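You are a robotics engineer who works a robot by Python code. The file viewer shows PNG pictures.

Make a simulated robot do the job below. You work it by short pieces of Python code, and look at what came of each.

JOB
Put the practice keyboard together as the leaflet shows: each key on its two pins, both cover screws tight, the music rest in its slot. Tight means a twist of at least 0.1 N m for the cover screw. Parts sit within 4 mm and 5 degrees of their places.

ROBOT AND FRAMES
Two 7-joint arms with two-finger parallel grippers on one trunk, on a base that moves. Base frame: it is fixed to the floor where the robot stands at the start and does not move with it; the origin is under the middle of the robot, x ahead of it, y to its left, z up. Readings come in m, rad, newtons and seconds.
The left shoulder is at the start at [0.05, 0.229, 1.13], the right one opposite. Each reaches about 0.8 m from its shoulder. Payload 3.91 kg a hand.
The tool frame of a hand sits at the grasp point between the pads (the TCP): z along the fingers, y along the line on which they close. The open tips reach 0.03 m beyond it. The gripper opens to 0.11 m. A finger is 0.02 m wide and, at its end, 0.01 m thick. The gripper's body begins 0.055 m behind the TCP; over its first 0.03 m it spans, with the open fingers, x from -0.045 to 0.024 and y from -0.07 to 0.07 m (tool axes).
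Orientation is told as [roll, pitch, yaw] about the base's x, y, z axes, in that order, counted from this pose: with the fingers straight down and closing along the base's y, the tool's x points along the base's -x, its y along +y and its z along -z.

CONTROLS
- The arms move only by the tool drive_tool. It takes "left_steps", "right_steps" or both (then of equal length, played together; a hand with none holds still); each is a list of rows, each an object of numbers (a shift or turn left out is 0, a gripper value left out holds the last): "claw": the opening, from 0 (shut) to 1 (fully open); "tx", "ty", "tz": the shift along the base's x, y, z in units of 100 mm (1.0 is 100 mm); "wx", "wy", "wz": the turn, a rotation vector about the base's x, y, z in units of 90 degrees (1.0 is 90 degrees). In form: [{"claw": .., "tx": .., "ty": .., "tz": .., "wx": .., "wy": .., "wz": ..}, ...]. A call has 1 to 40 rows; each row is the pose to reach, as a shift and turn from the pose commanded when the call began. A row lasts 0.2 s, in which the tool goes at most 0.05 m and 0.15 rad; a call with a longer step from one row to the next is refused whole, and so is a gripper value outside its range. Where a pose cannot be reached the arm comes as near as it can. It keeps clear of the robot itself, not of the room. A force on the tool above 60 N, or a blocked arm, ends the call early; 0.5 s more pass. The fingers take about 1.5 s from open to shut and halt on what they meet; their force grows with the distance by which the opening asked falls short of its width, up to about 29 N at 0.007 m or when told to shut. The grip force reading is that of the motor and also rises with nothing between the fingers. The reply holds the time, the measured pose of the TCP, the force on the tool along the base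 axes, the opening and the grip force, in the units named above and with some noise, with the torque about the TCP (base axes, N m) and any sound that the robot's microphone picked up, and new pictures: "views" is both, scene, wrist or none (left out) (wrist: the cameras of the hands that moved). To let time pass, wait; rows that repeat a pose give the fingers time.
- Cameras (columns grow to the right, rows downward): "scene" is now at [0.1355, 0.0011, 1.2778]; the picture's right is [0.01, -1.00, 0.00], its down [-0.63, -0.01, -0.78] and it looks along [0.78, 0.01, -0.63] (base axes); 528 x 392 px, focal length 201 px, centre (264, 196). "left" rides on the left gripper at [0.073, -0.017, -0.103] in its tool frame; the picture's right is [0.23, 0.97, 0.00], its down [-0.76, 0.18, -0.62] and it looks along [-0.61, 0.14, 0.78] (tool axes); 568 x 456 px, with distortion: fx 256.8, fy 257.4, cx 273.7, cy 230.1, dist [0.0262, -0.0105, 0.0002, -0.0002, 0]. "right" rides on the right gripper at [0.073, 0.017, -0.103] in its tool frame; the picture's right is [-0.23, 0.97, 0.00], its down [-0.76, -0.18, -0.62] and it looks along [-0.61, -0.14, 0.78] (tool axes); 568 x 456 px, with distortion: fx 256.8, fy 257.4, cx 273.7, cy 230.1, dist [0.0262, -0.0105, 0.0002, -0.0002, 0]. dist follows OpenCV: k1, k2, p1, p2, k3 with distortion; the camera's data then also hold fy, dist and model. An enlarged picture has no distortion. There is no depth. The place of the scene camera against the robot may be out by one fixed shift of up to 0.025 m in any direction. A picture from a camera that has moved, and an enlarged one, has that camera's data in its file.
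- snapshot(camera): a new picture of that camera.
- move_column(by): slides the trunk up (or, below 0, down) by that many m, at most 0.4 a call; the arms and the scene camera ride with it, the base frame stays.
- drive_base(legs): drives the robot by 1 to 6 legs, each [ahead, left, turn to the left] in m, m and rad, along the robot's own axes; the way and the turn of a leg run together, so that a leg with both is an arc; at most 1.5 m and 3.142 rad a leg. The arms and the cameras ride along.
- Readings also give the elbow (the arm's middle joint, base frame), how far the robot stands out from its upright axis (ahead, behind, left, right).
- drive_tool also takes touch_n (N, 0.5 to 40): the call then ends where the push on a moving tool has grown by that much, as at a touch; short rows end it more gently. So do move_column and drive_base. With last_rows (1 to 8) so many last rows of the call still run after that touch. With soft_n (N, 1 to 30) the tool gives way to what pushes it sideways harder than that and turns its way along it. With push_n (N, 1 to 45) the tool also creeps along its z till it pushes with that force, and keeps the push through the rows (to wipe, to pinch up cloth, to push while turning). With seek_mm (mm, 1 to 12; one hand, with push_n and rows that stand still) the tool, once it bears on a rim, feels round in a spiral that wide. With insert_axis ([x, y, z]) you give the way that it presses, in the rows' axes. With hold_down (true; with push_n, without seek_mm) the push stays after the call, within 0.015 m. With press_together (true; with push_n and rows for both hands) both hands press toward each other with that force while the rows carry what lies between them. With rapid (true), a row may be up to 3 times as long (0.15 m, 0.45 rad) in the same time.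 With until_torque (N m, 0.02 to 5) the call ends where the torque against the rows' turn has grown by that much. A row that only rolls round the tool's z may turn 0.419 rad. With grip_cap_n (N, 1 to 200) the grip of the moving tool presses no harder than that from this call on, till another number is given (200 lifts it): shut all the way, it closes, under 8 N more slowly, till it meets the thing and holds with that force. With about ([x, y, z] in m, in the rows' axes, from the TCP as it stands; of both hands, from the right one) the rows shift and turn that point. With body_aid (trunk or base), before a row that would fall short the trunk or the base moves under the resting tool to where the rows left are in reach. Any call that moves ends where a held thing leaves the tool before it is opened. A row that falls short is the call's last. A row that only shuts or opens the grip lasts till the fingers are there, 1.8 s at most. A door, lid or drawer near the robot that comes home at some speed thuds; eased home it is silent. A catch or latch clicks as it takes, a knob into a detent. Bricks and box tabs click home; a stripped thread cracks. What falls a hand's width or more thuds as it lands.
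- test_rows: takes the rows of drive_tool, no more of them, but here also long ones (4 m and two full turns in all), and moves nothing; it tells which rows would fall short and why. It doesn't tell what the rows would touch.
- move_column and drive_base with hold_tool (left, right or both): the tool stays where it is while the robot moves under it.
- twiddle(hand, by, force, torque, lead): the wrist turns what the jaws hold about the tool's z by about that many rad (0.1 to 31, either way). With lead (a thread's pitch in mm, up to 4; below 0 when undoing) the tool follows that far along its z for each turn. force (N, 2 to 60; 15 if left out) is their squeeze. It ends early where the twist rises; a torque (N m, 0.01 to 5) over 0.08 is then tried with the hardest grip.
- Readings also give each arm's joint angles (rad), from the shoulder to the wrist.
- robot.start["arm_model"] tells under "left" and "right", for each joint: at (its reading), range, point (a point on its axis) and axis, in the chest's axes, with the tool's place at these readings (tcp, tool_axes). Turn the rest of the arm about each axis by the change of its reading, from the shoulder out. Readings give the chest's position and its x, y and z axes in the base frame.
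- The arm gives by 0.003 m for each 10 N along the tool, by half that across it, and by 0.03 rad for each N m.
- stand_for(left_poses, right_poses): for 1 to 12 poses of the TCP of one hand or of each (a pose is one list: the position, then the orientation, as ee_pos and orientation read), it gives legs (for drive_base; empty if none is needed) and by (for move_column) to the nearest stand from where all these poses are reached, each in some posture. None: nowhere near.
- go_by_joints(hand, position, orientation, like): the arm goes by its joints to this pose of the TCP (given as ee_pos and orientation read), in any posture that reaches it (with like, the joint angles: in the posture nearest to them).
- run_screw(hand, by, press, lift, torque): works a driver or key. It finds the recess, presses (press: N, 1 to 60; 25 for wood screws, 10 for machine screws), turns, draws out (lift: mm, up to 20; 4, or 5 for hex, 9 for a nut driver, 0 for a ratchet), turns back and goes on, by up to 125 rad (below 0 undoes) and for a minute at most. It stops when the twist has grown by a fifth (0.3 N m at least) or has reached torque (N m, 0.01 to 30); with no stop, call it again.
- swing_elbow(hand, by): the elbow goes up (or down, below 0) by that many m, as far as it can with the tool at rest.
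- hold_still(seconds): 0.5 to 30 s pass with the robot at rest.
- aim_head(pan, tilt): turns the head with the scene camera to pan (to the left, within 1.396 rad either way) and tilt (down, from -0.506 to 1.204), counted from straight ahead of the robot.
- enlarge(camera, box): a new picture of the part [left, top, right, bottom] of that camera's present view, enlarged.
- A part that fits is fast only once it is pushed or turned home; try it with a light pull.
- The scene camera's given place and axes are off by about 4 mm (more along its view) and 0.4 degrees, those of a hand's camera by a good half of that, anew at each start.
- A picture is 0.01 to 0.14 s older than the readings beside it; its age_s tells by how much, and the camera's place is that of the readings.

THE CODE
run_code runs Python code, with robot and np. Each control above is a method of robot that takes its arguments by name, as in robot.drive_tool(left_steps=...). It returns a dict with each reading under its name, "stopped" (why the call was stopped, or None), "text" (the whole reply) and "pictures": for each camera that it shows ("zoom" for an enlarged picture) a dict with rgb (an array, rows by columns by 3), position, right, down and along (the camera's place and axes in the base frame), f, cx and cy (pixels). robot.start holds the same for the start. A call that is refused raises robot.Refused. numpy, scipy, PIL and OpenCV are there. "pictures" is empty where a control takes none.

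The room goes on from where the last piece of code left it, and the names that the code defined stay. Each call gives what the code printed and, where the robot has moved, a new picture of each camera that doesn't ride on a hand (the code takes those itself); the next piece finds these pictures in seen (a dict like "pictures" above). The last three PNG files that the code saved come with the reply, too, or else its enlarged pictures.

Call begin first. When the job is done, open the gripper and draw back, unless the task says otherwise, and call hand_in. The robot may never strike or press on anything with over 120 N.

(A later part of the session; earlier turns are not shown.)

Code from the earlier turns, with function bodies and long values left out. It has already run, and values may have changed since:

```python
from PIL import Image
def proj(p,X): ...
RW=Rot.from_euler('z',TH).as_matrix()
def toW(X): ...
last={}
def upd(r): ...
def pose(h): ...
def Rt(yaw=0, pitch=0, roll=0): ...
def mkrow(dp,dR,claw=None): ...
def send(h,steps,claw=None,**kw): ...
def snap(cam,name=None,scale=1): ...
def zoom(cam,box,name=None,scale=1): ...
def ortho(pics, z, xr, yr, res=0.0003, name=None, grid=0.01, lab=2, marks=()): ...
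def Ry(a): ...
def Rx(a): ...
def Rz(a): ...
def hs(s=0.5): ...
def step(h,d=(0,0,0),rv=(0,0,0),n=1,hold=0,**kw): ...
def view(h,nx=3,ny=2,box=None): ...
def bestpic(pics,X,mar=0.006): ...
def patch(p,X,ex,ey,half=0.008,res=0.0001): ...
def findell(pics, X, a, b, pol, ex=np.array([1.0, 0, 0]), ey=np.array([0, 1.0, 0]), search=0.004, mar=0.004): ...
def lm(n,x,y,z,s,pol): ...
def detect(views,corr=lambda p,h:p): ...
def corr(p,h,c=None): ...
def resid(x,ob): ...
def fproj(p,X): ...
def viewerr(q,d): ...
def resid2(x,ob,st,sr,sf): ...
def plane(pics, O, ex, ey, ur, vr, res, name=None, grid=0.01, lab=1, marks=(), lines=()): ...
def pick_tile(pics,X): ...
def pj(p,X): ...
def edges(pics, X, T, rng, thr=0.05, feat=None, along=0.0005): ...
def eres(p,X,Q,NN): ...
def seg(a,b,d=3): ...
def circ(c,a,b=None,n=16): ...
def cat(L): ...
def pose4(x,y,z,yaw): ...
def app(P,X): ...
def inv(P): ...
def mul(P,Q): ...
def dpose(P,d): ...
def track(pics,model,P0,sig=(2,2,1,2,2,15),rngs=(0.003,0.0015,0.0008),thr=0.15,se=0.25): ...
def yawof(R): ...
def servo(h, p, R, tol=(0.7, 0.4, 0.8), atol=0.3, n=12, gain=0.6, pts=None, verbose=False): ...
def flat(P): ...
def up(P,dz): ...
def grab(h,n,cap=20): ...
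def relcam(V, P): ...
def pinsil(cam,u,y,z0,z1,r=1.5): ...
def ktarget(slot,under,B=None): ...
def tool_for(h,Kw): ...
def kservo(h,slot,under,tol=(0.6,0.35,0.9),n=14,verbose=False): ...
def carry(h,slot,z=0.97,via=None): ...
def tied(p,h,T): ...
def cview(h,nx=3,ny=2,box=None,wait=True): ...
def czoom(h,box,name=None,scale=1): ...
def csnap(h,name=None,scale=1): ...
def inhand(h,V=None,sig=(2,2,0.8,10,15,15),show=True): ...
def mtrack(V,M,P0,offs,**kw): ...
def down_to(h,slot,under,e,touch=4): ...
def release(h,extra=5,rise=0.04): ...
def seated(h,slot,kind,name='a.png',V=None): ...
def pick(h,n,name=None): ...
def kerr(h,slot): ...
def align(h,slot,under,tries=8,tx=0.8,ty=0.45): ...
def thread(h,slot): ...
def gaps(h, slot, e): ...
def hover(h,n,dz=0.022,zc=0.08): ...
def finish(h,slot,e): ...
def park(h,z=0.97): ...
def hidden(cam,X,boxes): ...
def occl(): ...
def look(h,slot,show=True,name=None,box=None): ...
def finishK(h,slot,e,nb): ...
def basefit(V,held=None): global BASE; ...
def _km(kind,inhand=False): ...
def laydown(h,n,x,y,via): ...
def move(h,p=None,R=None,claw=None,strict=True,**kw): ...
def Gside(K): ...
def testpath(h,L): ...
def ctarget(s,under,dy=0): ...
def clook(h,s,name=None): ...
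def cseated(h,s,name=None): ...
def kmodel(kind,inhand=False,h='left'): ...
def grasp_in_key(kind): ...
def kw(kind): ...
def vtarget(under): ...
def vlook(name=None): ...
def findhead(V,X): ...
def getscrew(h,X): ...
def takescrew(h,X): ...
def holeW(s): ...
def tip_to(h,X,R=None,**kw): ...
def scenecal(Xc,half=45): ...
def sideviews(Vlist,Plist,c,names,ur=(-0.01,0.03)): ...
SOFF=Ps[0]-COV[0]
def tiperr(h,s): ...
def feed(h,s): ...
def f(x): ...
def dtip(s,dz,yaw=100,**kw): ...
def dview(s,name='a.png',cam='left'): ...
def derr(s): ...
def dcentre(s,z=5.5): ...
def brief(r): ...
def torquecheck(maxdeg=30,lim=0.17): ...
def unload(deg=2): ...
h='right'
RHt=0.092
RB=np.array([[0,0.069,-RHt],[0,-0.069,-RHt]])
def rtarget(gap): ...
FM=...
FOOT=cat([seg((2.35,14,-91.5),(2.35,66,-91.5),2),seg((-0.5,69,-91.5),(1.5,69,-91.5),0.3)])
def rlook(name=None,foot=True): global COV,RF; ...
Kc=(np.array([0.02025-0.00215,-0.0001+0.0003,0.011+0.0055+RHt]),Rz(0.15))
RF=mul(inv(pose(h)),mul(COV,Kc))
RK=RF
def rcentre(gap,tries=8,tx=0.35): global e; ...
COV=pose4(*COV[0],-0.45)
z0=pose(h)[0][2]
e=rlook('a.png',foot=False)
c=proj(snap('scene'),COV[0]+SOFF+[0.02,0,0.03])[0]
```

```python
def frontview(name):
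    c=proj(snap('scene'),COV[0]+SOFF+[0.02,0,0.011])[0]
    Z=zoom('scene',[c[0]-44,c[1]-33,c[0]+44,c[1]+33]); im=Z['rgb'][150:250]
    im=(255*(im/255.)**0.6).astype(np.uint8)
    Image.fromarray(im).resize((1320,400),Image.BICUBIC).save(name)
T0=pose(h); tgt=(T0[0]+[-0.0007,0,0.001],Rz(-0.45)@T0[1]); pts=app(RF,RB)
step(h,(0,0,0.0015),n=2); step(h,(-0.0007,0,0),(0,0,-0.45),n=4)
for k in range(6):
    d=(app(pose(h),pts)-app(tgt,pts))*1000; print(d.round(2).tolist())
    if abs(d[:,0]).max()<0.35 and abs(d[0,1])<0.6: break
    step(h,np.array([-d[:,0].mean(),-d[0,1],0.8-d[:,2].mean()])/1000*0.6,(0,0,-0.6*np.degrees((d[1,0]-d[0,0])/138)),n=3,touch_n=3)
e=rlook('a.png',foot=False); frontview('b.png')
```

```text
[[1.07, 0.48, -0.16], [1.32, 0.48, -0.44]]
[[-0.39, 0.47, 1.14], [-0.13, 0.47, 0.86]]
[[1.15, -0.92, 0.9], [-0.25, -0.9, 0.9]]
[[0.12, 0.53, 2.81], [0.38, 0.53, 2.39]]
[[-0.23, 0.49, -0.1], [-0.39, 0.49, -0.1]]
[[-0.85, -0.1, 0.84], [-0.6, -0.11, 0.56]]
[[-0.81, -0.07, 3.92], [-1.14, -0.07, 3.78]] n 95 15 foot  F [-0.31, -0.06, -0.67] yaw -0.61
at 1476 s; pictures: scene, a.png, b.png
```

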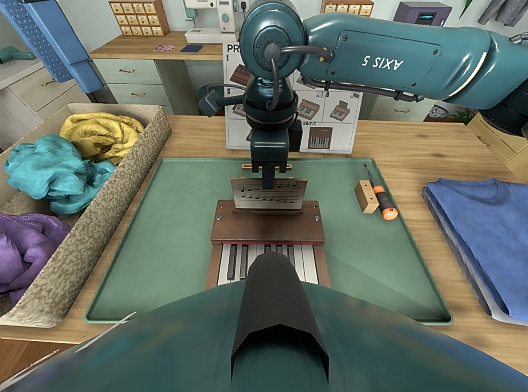

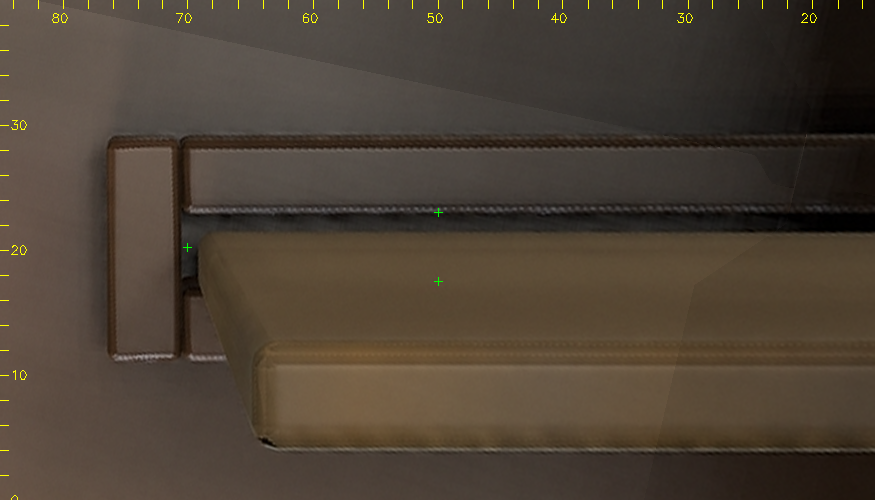

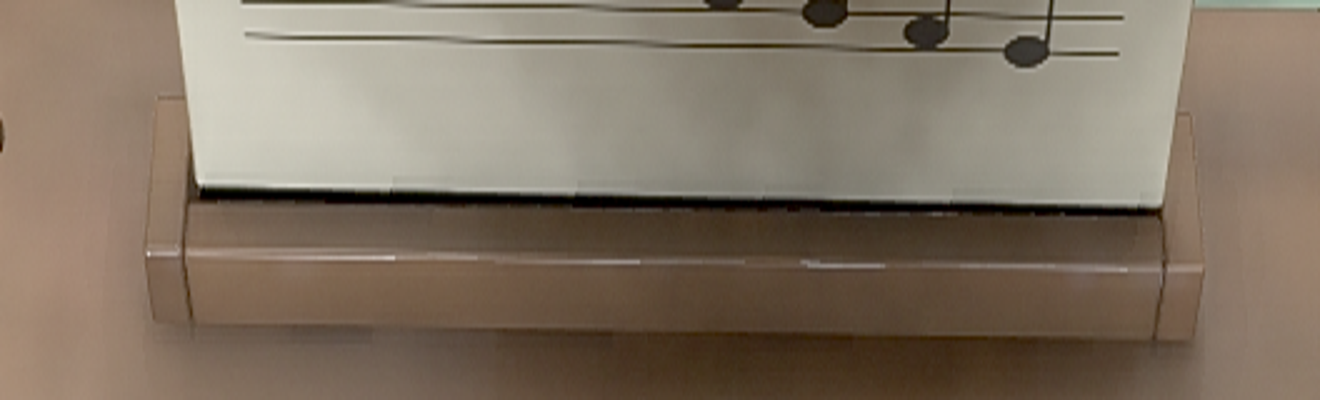

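```python
zc=T0[0][2]
for k in range(8):
    dx=0.0005 if k else 0.0006
    rows=[mkrow(np.array([dx*a,0.0001*a,0]),np.eye(3)) for a in(0.33,0.66,1,1,1)]
    r=upd(robot.drive_tool(right_steps=rows,push_n=2.0))
    d=(app(pose(h),pts)-app(T0,pts))*1000; print(k,d.round(2).tolist(),r['right_ft_force'],r['stopped'])
    if d[:,2].mean()<-2.0 or r['stopped']: break
e=rlook('a.png',foot=False); frontview('b.png')
```

```text
0 [[0.92, 0.0, -0.24], [-0.19, 0.02, 0.04]] [-0.5, -0.4, 2.7] None
1 [[1.19, -0.13, -0.34], [0.09, -0.11, -0.06]] [-1.0, 0.6, 0.1] None
2 [[1.54, -0.03, 0.13], [0.57, -0.02, 0.27]] [0.0, -0.2, 3.3] None
3 [[1.43, 0.59, -0.24], [0.47, 0.6, 0.04]] [-1.0, -0.1, 2.5] None
4 [[1.26, 0.57, -0.23], [0.43, 0.58, 0.04]] [-1.9, -0.8, 0.3] None
5 [[1.67, 0.56, -0.23], [0.84, 0.57, 0.04]] [-2.4, -0.2, 1.3] None
6 [[1.08, 0.13, 0.27], [0.39, 0.13, 0.55]] [-3.1, -1.1, 0.3] None
7 [[2.73, -0.99, 0.11], [1.91, -0.98, 0.52]] [-3.1, -1.0, 0.2] None
[[1.91, -0.3, 1.39], [1.75, -0.3, 1.95]] n 89 15 foot  F [-3.11, -0.65, 0.08] yaw -0.68
at 1486 s; pictures: scene, a.png, b.png
```

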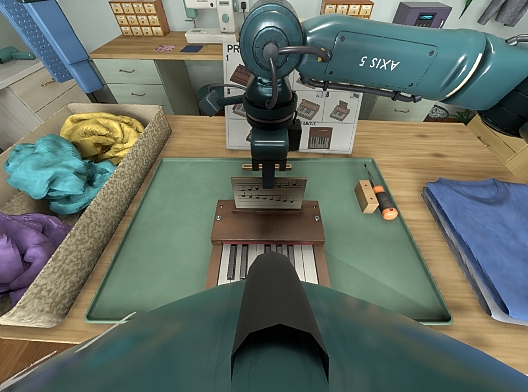

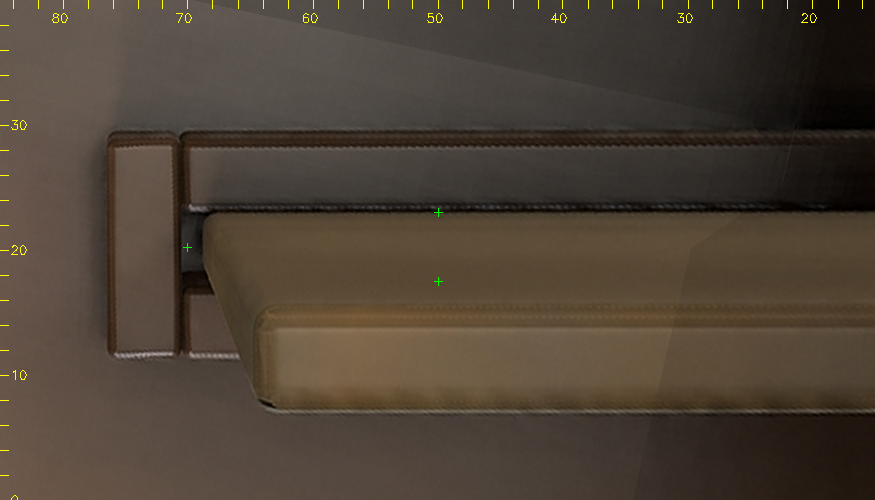

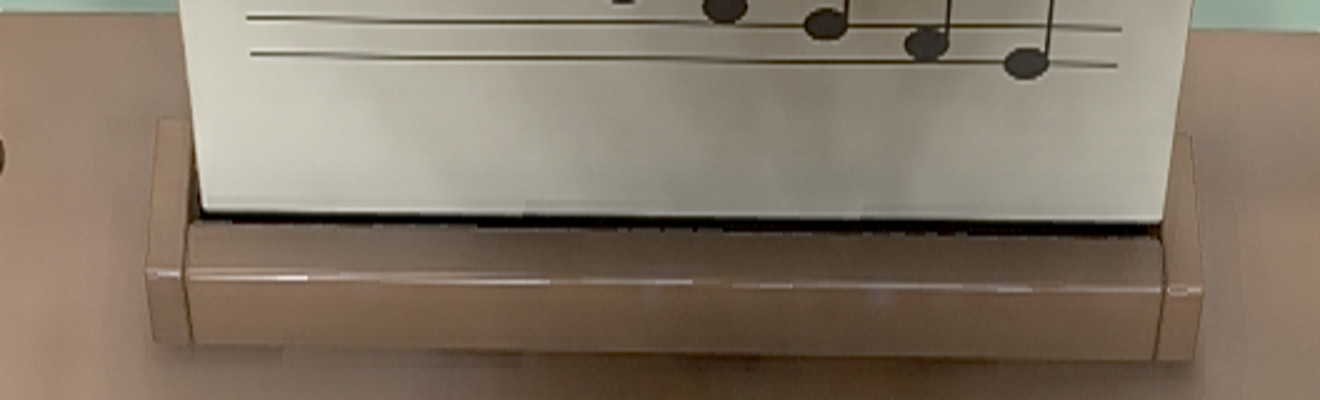

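```python
for k,(dx,dy) in enumerate([(-0.0008,0.0006),(-0.0005,0.0005),(-0.0003,0.0003),(0,0.0003),(0,0)]):
    rows=[mkrow(np.array([dx*a,dy*a,0]),np.eye(3)) for a in(0.33,0.66,1,1,1)]
    r=upd(robot.drive_tool(right_steps=rows,push_n=2.5))
    d=(app(pose(h),pts)-app(T0,pts))*1000; print(k,d.round(2).tolist(),r['right_ft_force'],r['right_moment'],r['stopped'])
    if d[:,2].mean()<-2.0 or r['stopped']: break
e=rlook('a.png',foot=False); frontview('b.png')
```

```text
0 [[2.73, -0.9, -0.4], [1.91, -0.89, 0.43]] [-2.5, -2.1, 1.1] [-0.29, 0.24, 0.05] None
1 [[1.22, 0.37, -1.44], [0.26, 0.39, -0.34]] [-1.5, -1.4, 1.4] [-0.3, 0.13, 0.06] None
2 [[1.54, 2.75, -1.72], [1.0, 2.75, -1.86]] [-1.6, -0.4, 0.7] [-0.09, 0.16, -0.01] None
3 [[2.07, 1.43, -5.23], [1.39, 1.44, -5.36]] [-1.2, -0.2, 0.2] [0.01, 0.09, 0.07] None
[[0.99, 1.47, -3.39], [0.8, 1.47, -3.4]] n 86 15 foot  F [-0.7, -0.33, -0.17] yaw -0.6
at 1492 s; pictures: scene, a.png, b.png
```

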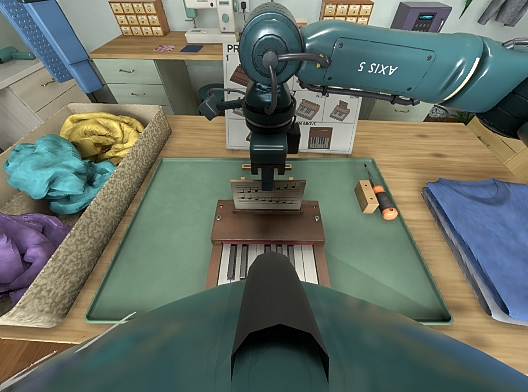

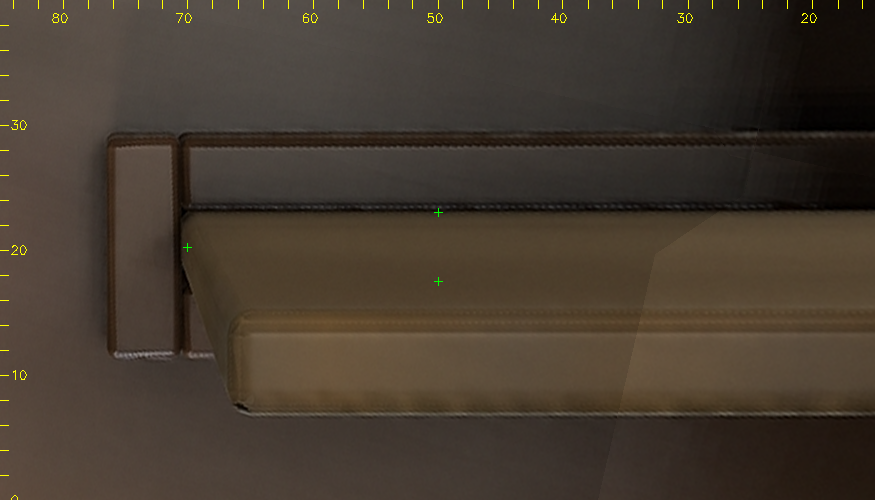

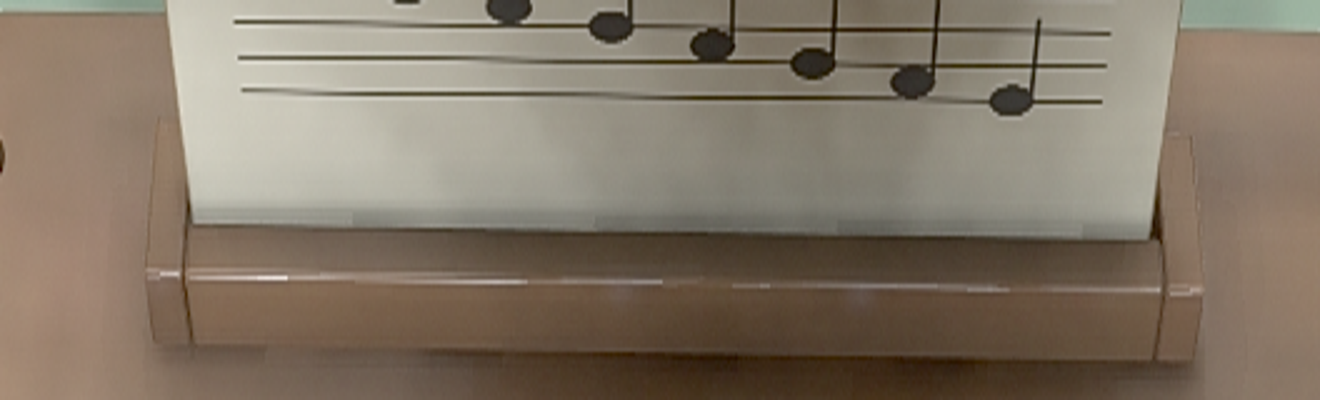

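```python
r=step(h,(-0.0006,-0.0005,-0.009),n=10,touch_n=5); hs()
d=(app(pose(h),pts)-app(T0,pts))*1000; print(d.round(2).tolist(),last['right_mean force'],last['right_moment'])
rows=[mkrow(np.zeros(3),np.eye(3))]*6
r=upd(robot.drive_tool(right_steps=rows,push_n=5)); d=(app(pose(h),pts)-app(T0,pts))*1000; print(d.round(2).tolist(),r['right_ft_force'],r['right_moment'])
for k in range(4):
    hs(); F=RW.T@np.array(last['right_mean force']); print(F.round(2))
    if abs(F[0])<0.7: break
    step(h,(np.sign(F[0])*0.0004,0,0),n=2)
send(h,[(np.zeros(3),np.zeros(3))]*4,claw=14/110); hs(1.0)
step(h,(0,0,0.03),n=8); step(h,(0,0,0.02),n=2)
V=cview(h,4,3); P,j=mtrack(V,FM,COV,[(0,0,0),(0,1.5,0),(0,-1.5,0)],sig=(2,2,1,1,1,6),rngs=(0.0015,0.001,0.0007))
ortho(relcam(V,P),0.0935,(0.0,0.04),(0.015,0.085),0.00008,'a.png',grid=0.002,lab=5,marks=[[0.02025,0.069,0],[0.02025,0.03,0]]); print(relcam(V,P)[0]['position'])
c=proj(snap('scene'),COV[0]+SOFF+[0.02,0,0.03])[0]; zoom('scene',[c[0]-60,c[1]-40,c[0]+60,c[1]+50],'b.png',1.8);
```

```text
STOP stopped in row 10 (right hand): the force on the tool changed by as much as was asked; the commanded pose now lies on the row's line, as far along as the tool got
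[[1.16, 1.45, -12.22], [0.06, 1.47, -12.78]] [-0.28, -0.38, 0.59] [-0.02, 0.03, 0.0]
[[1.2, 1.45, -12.25], [0.38, 1.46, -12.94]] [-1.6, -0.5, 4.4] [0.04, 0.15, 0.08]
[-1.57 -1.63  4.36]
[-1.06 -1.01  4.58]
[-0.35 -0.58  4.71]
[0.0365 0.076  0.2546]
at 1505 s; pictures: scene, a.png, b.png
```

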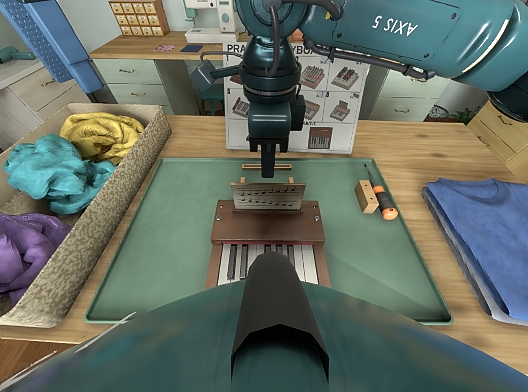

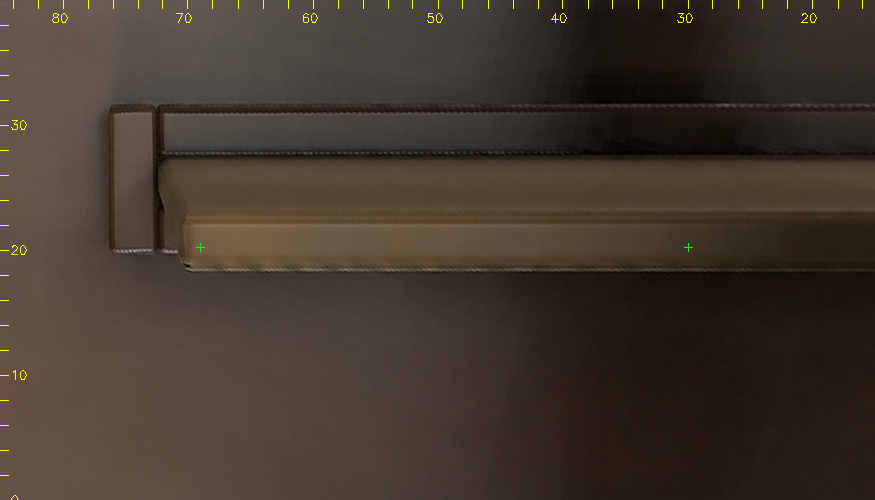

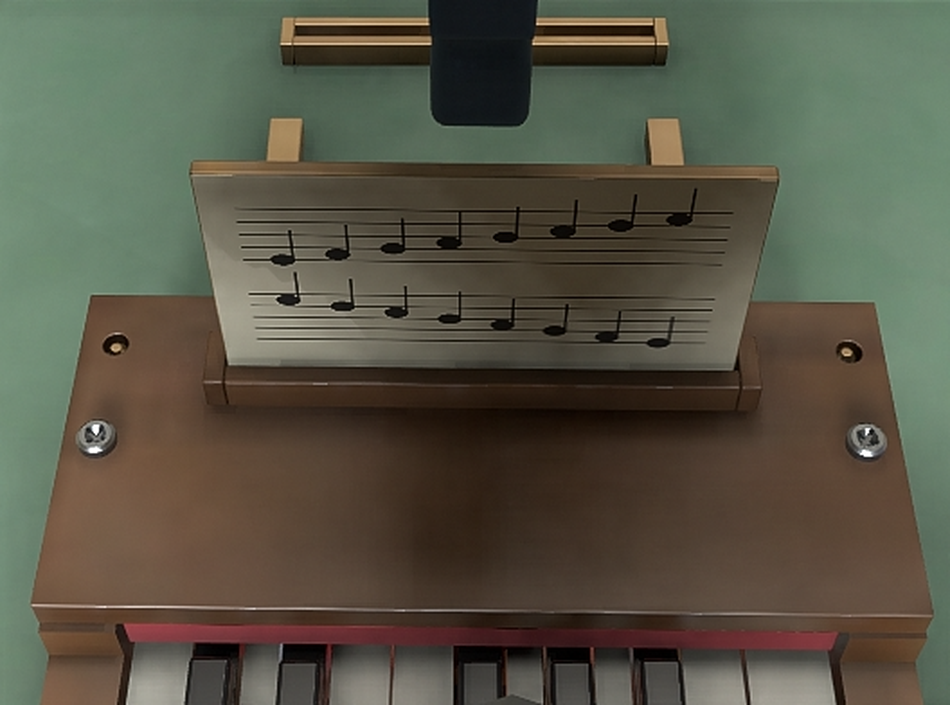

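```python
park(h,1.10); move(h,[0.64,-0.30,1.12],Rt(-60),claw=1.0,quiet=True)
move('left',[0.62,0.28,1.16],Rt(90),claw=1.0,quiet=True)
r=upd(robot.drive_base(legs=[[-0.17,0,0]])); print(r['stopped'],toW(r['chest position']))
hs(3); print(last['left_opening'],last['right_opening'],pose('left')[0],pose('right')[0])
c=proj(snap('scene'),COV[0]+SOFF+[-0.04,0,0.0])[0]; zoom('scene',[c[0]-70,c[1]-56,c[0]+70,c[1]+56],'a.png',2)
zoom('scene',[90,80,450,290],'b.png',2);
```

```text
left at [0.6223 0.2804 1.1572] eul [-0.06  0.17 89.67] err [ 2.3  0.4 -2.8] [-0.17 -0.06 -0.33] F [-0.5, 0.0, 0.0] op 0.1095
None [0.1153 0.0007 1.1451]
0.1095 0.11 [0.4505 0.2805 1.1596] [ 0.4711 -0.2999  1.119 ]
at 1516 s; pictures: scene, a.png, b.png
```

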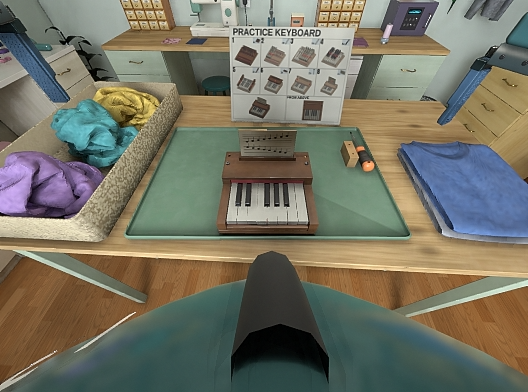

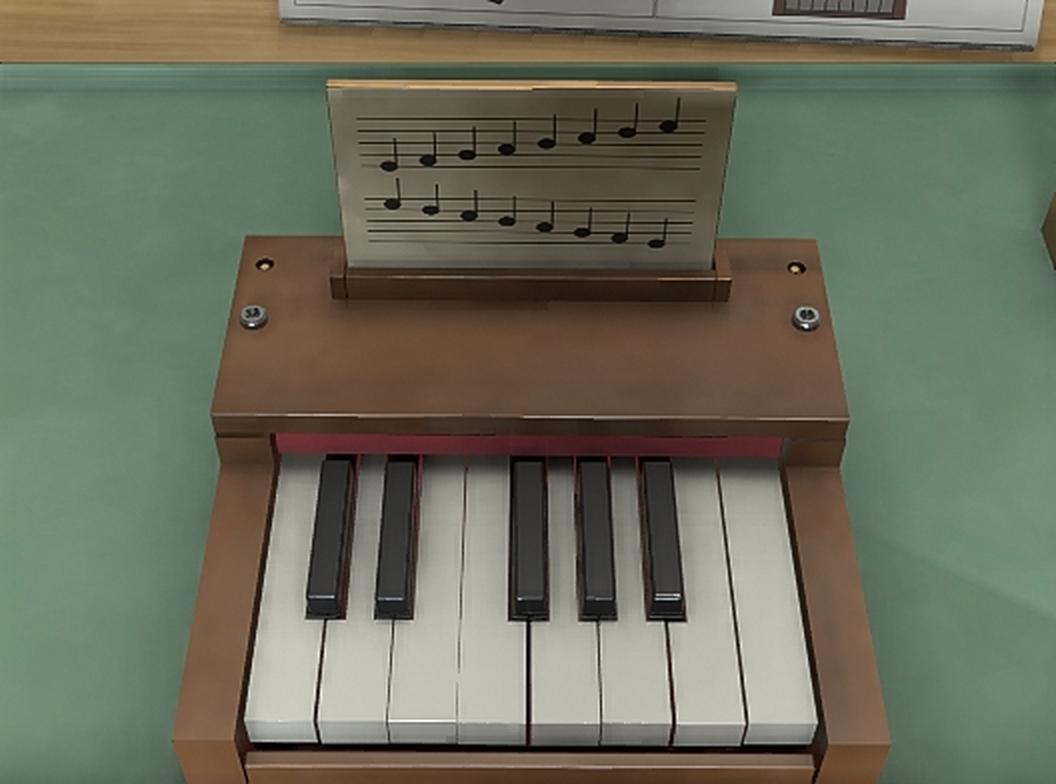

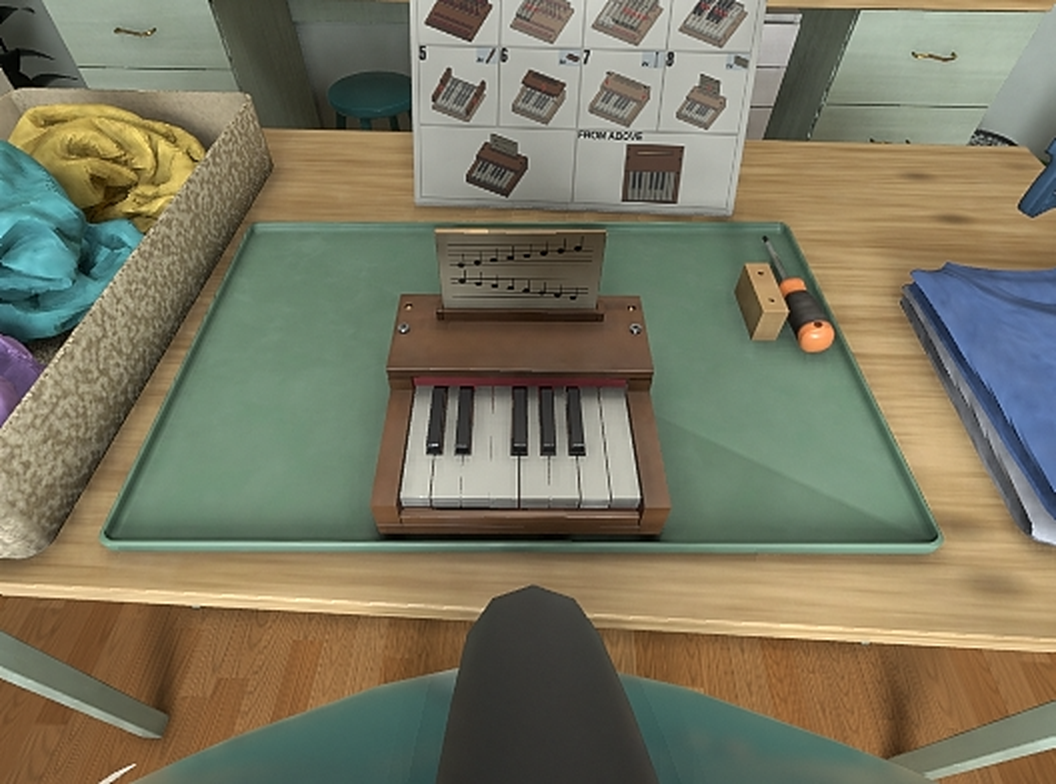

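Request:
hand_in()

```text
Handed in.
```

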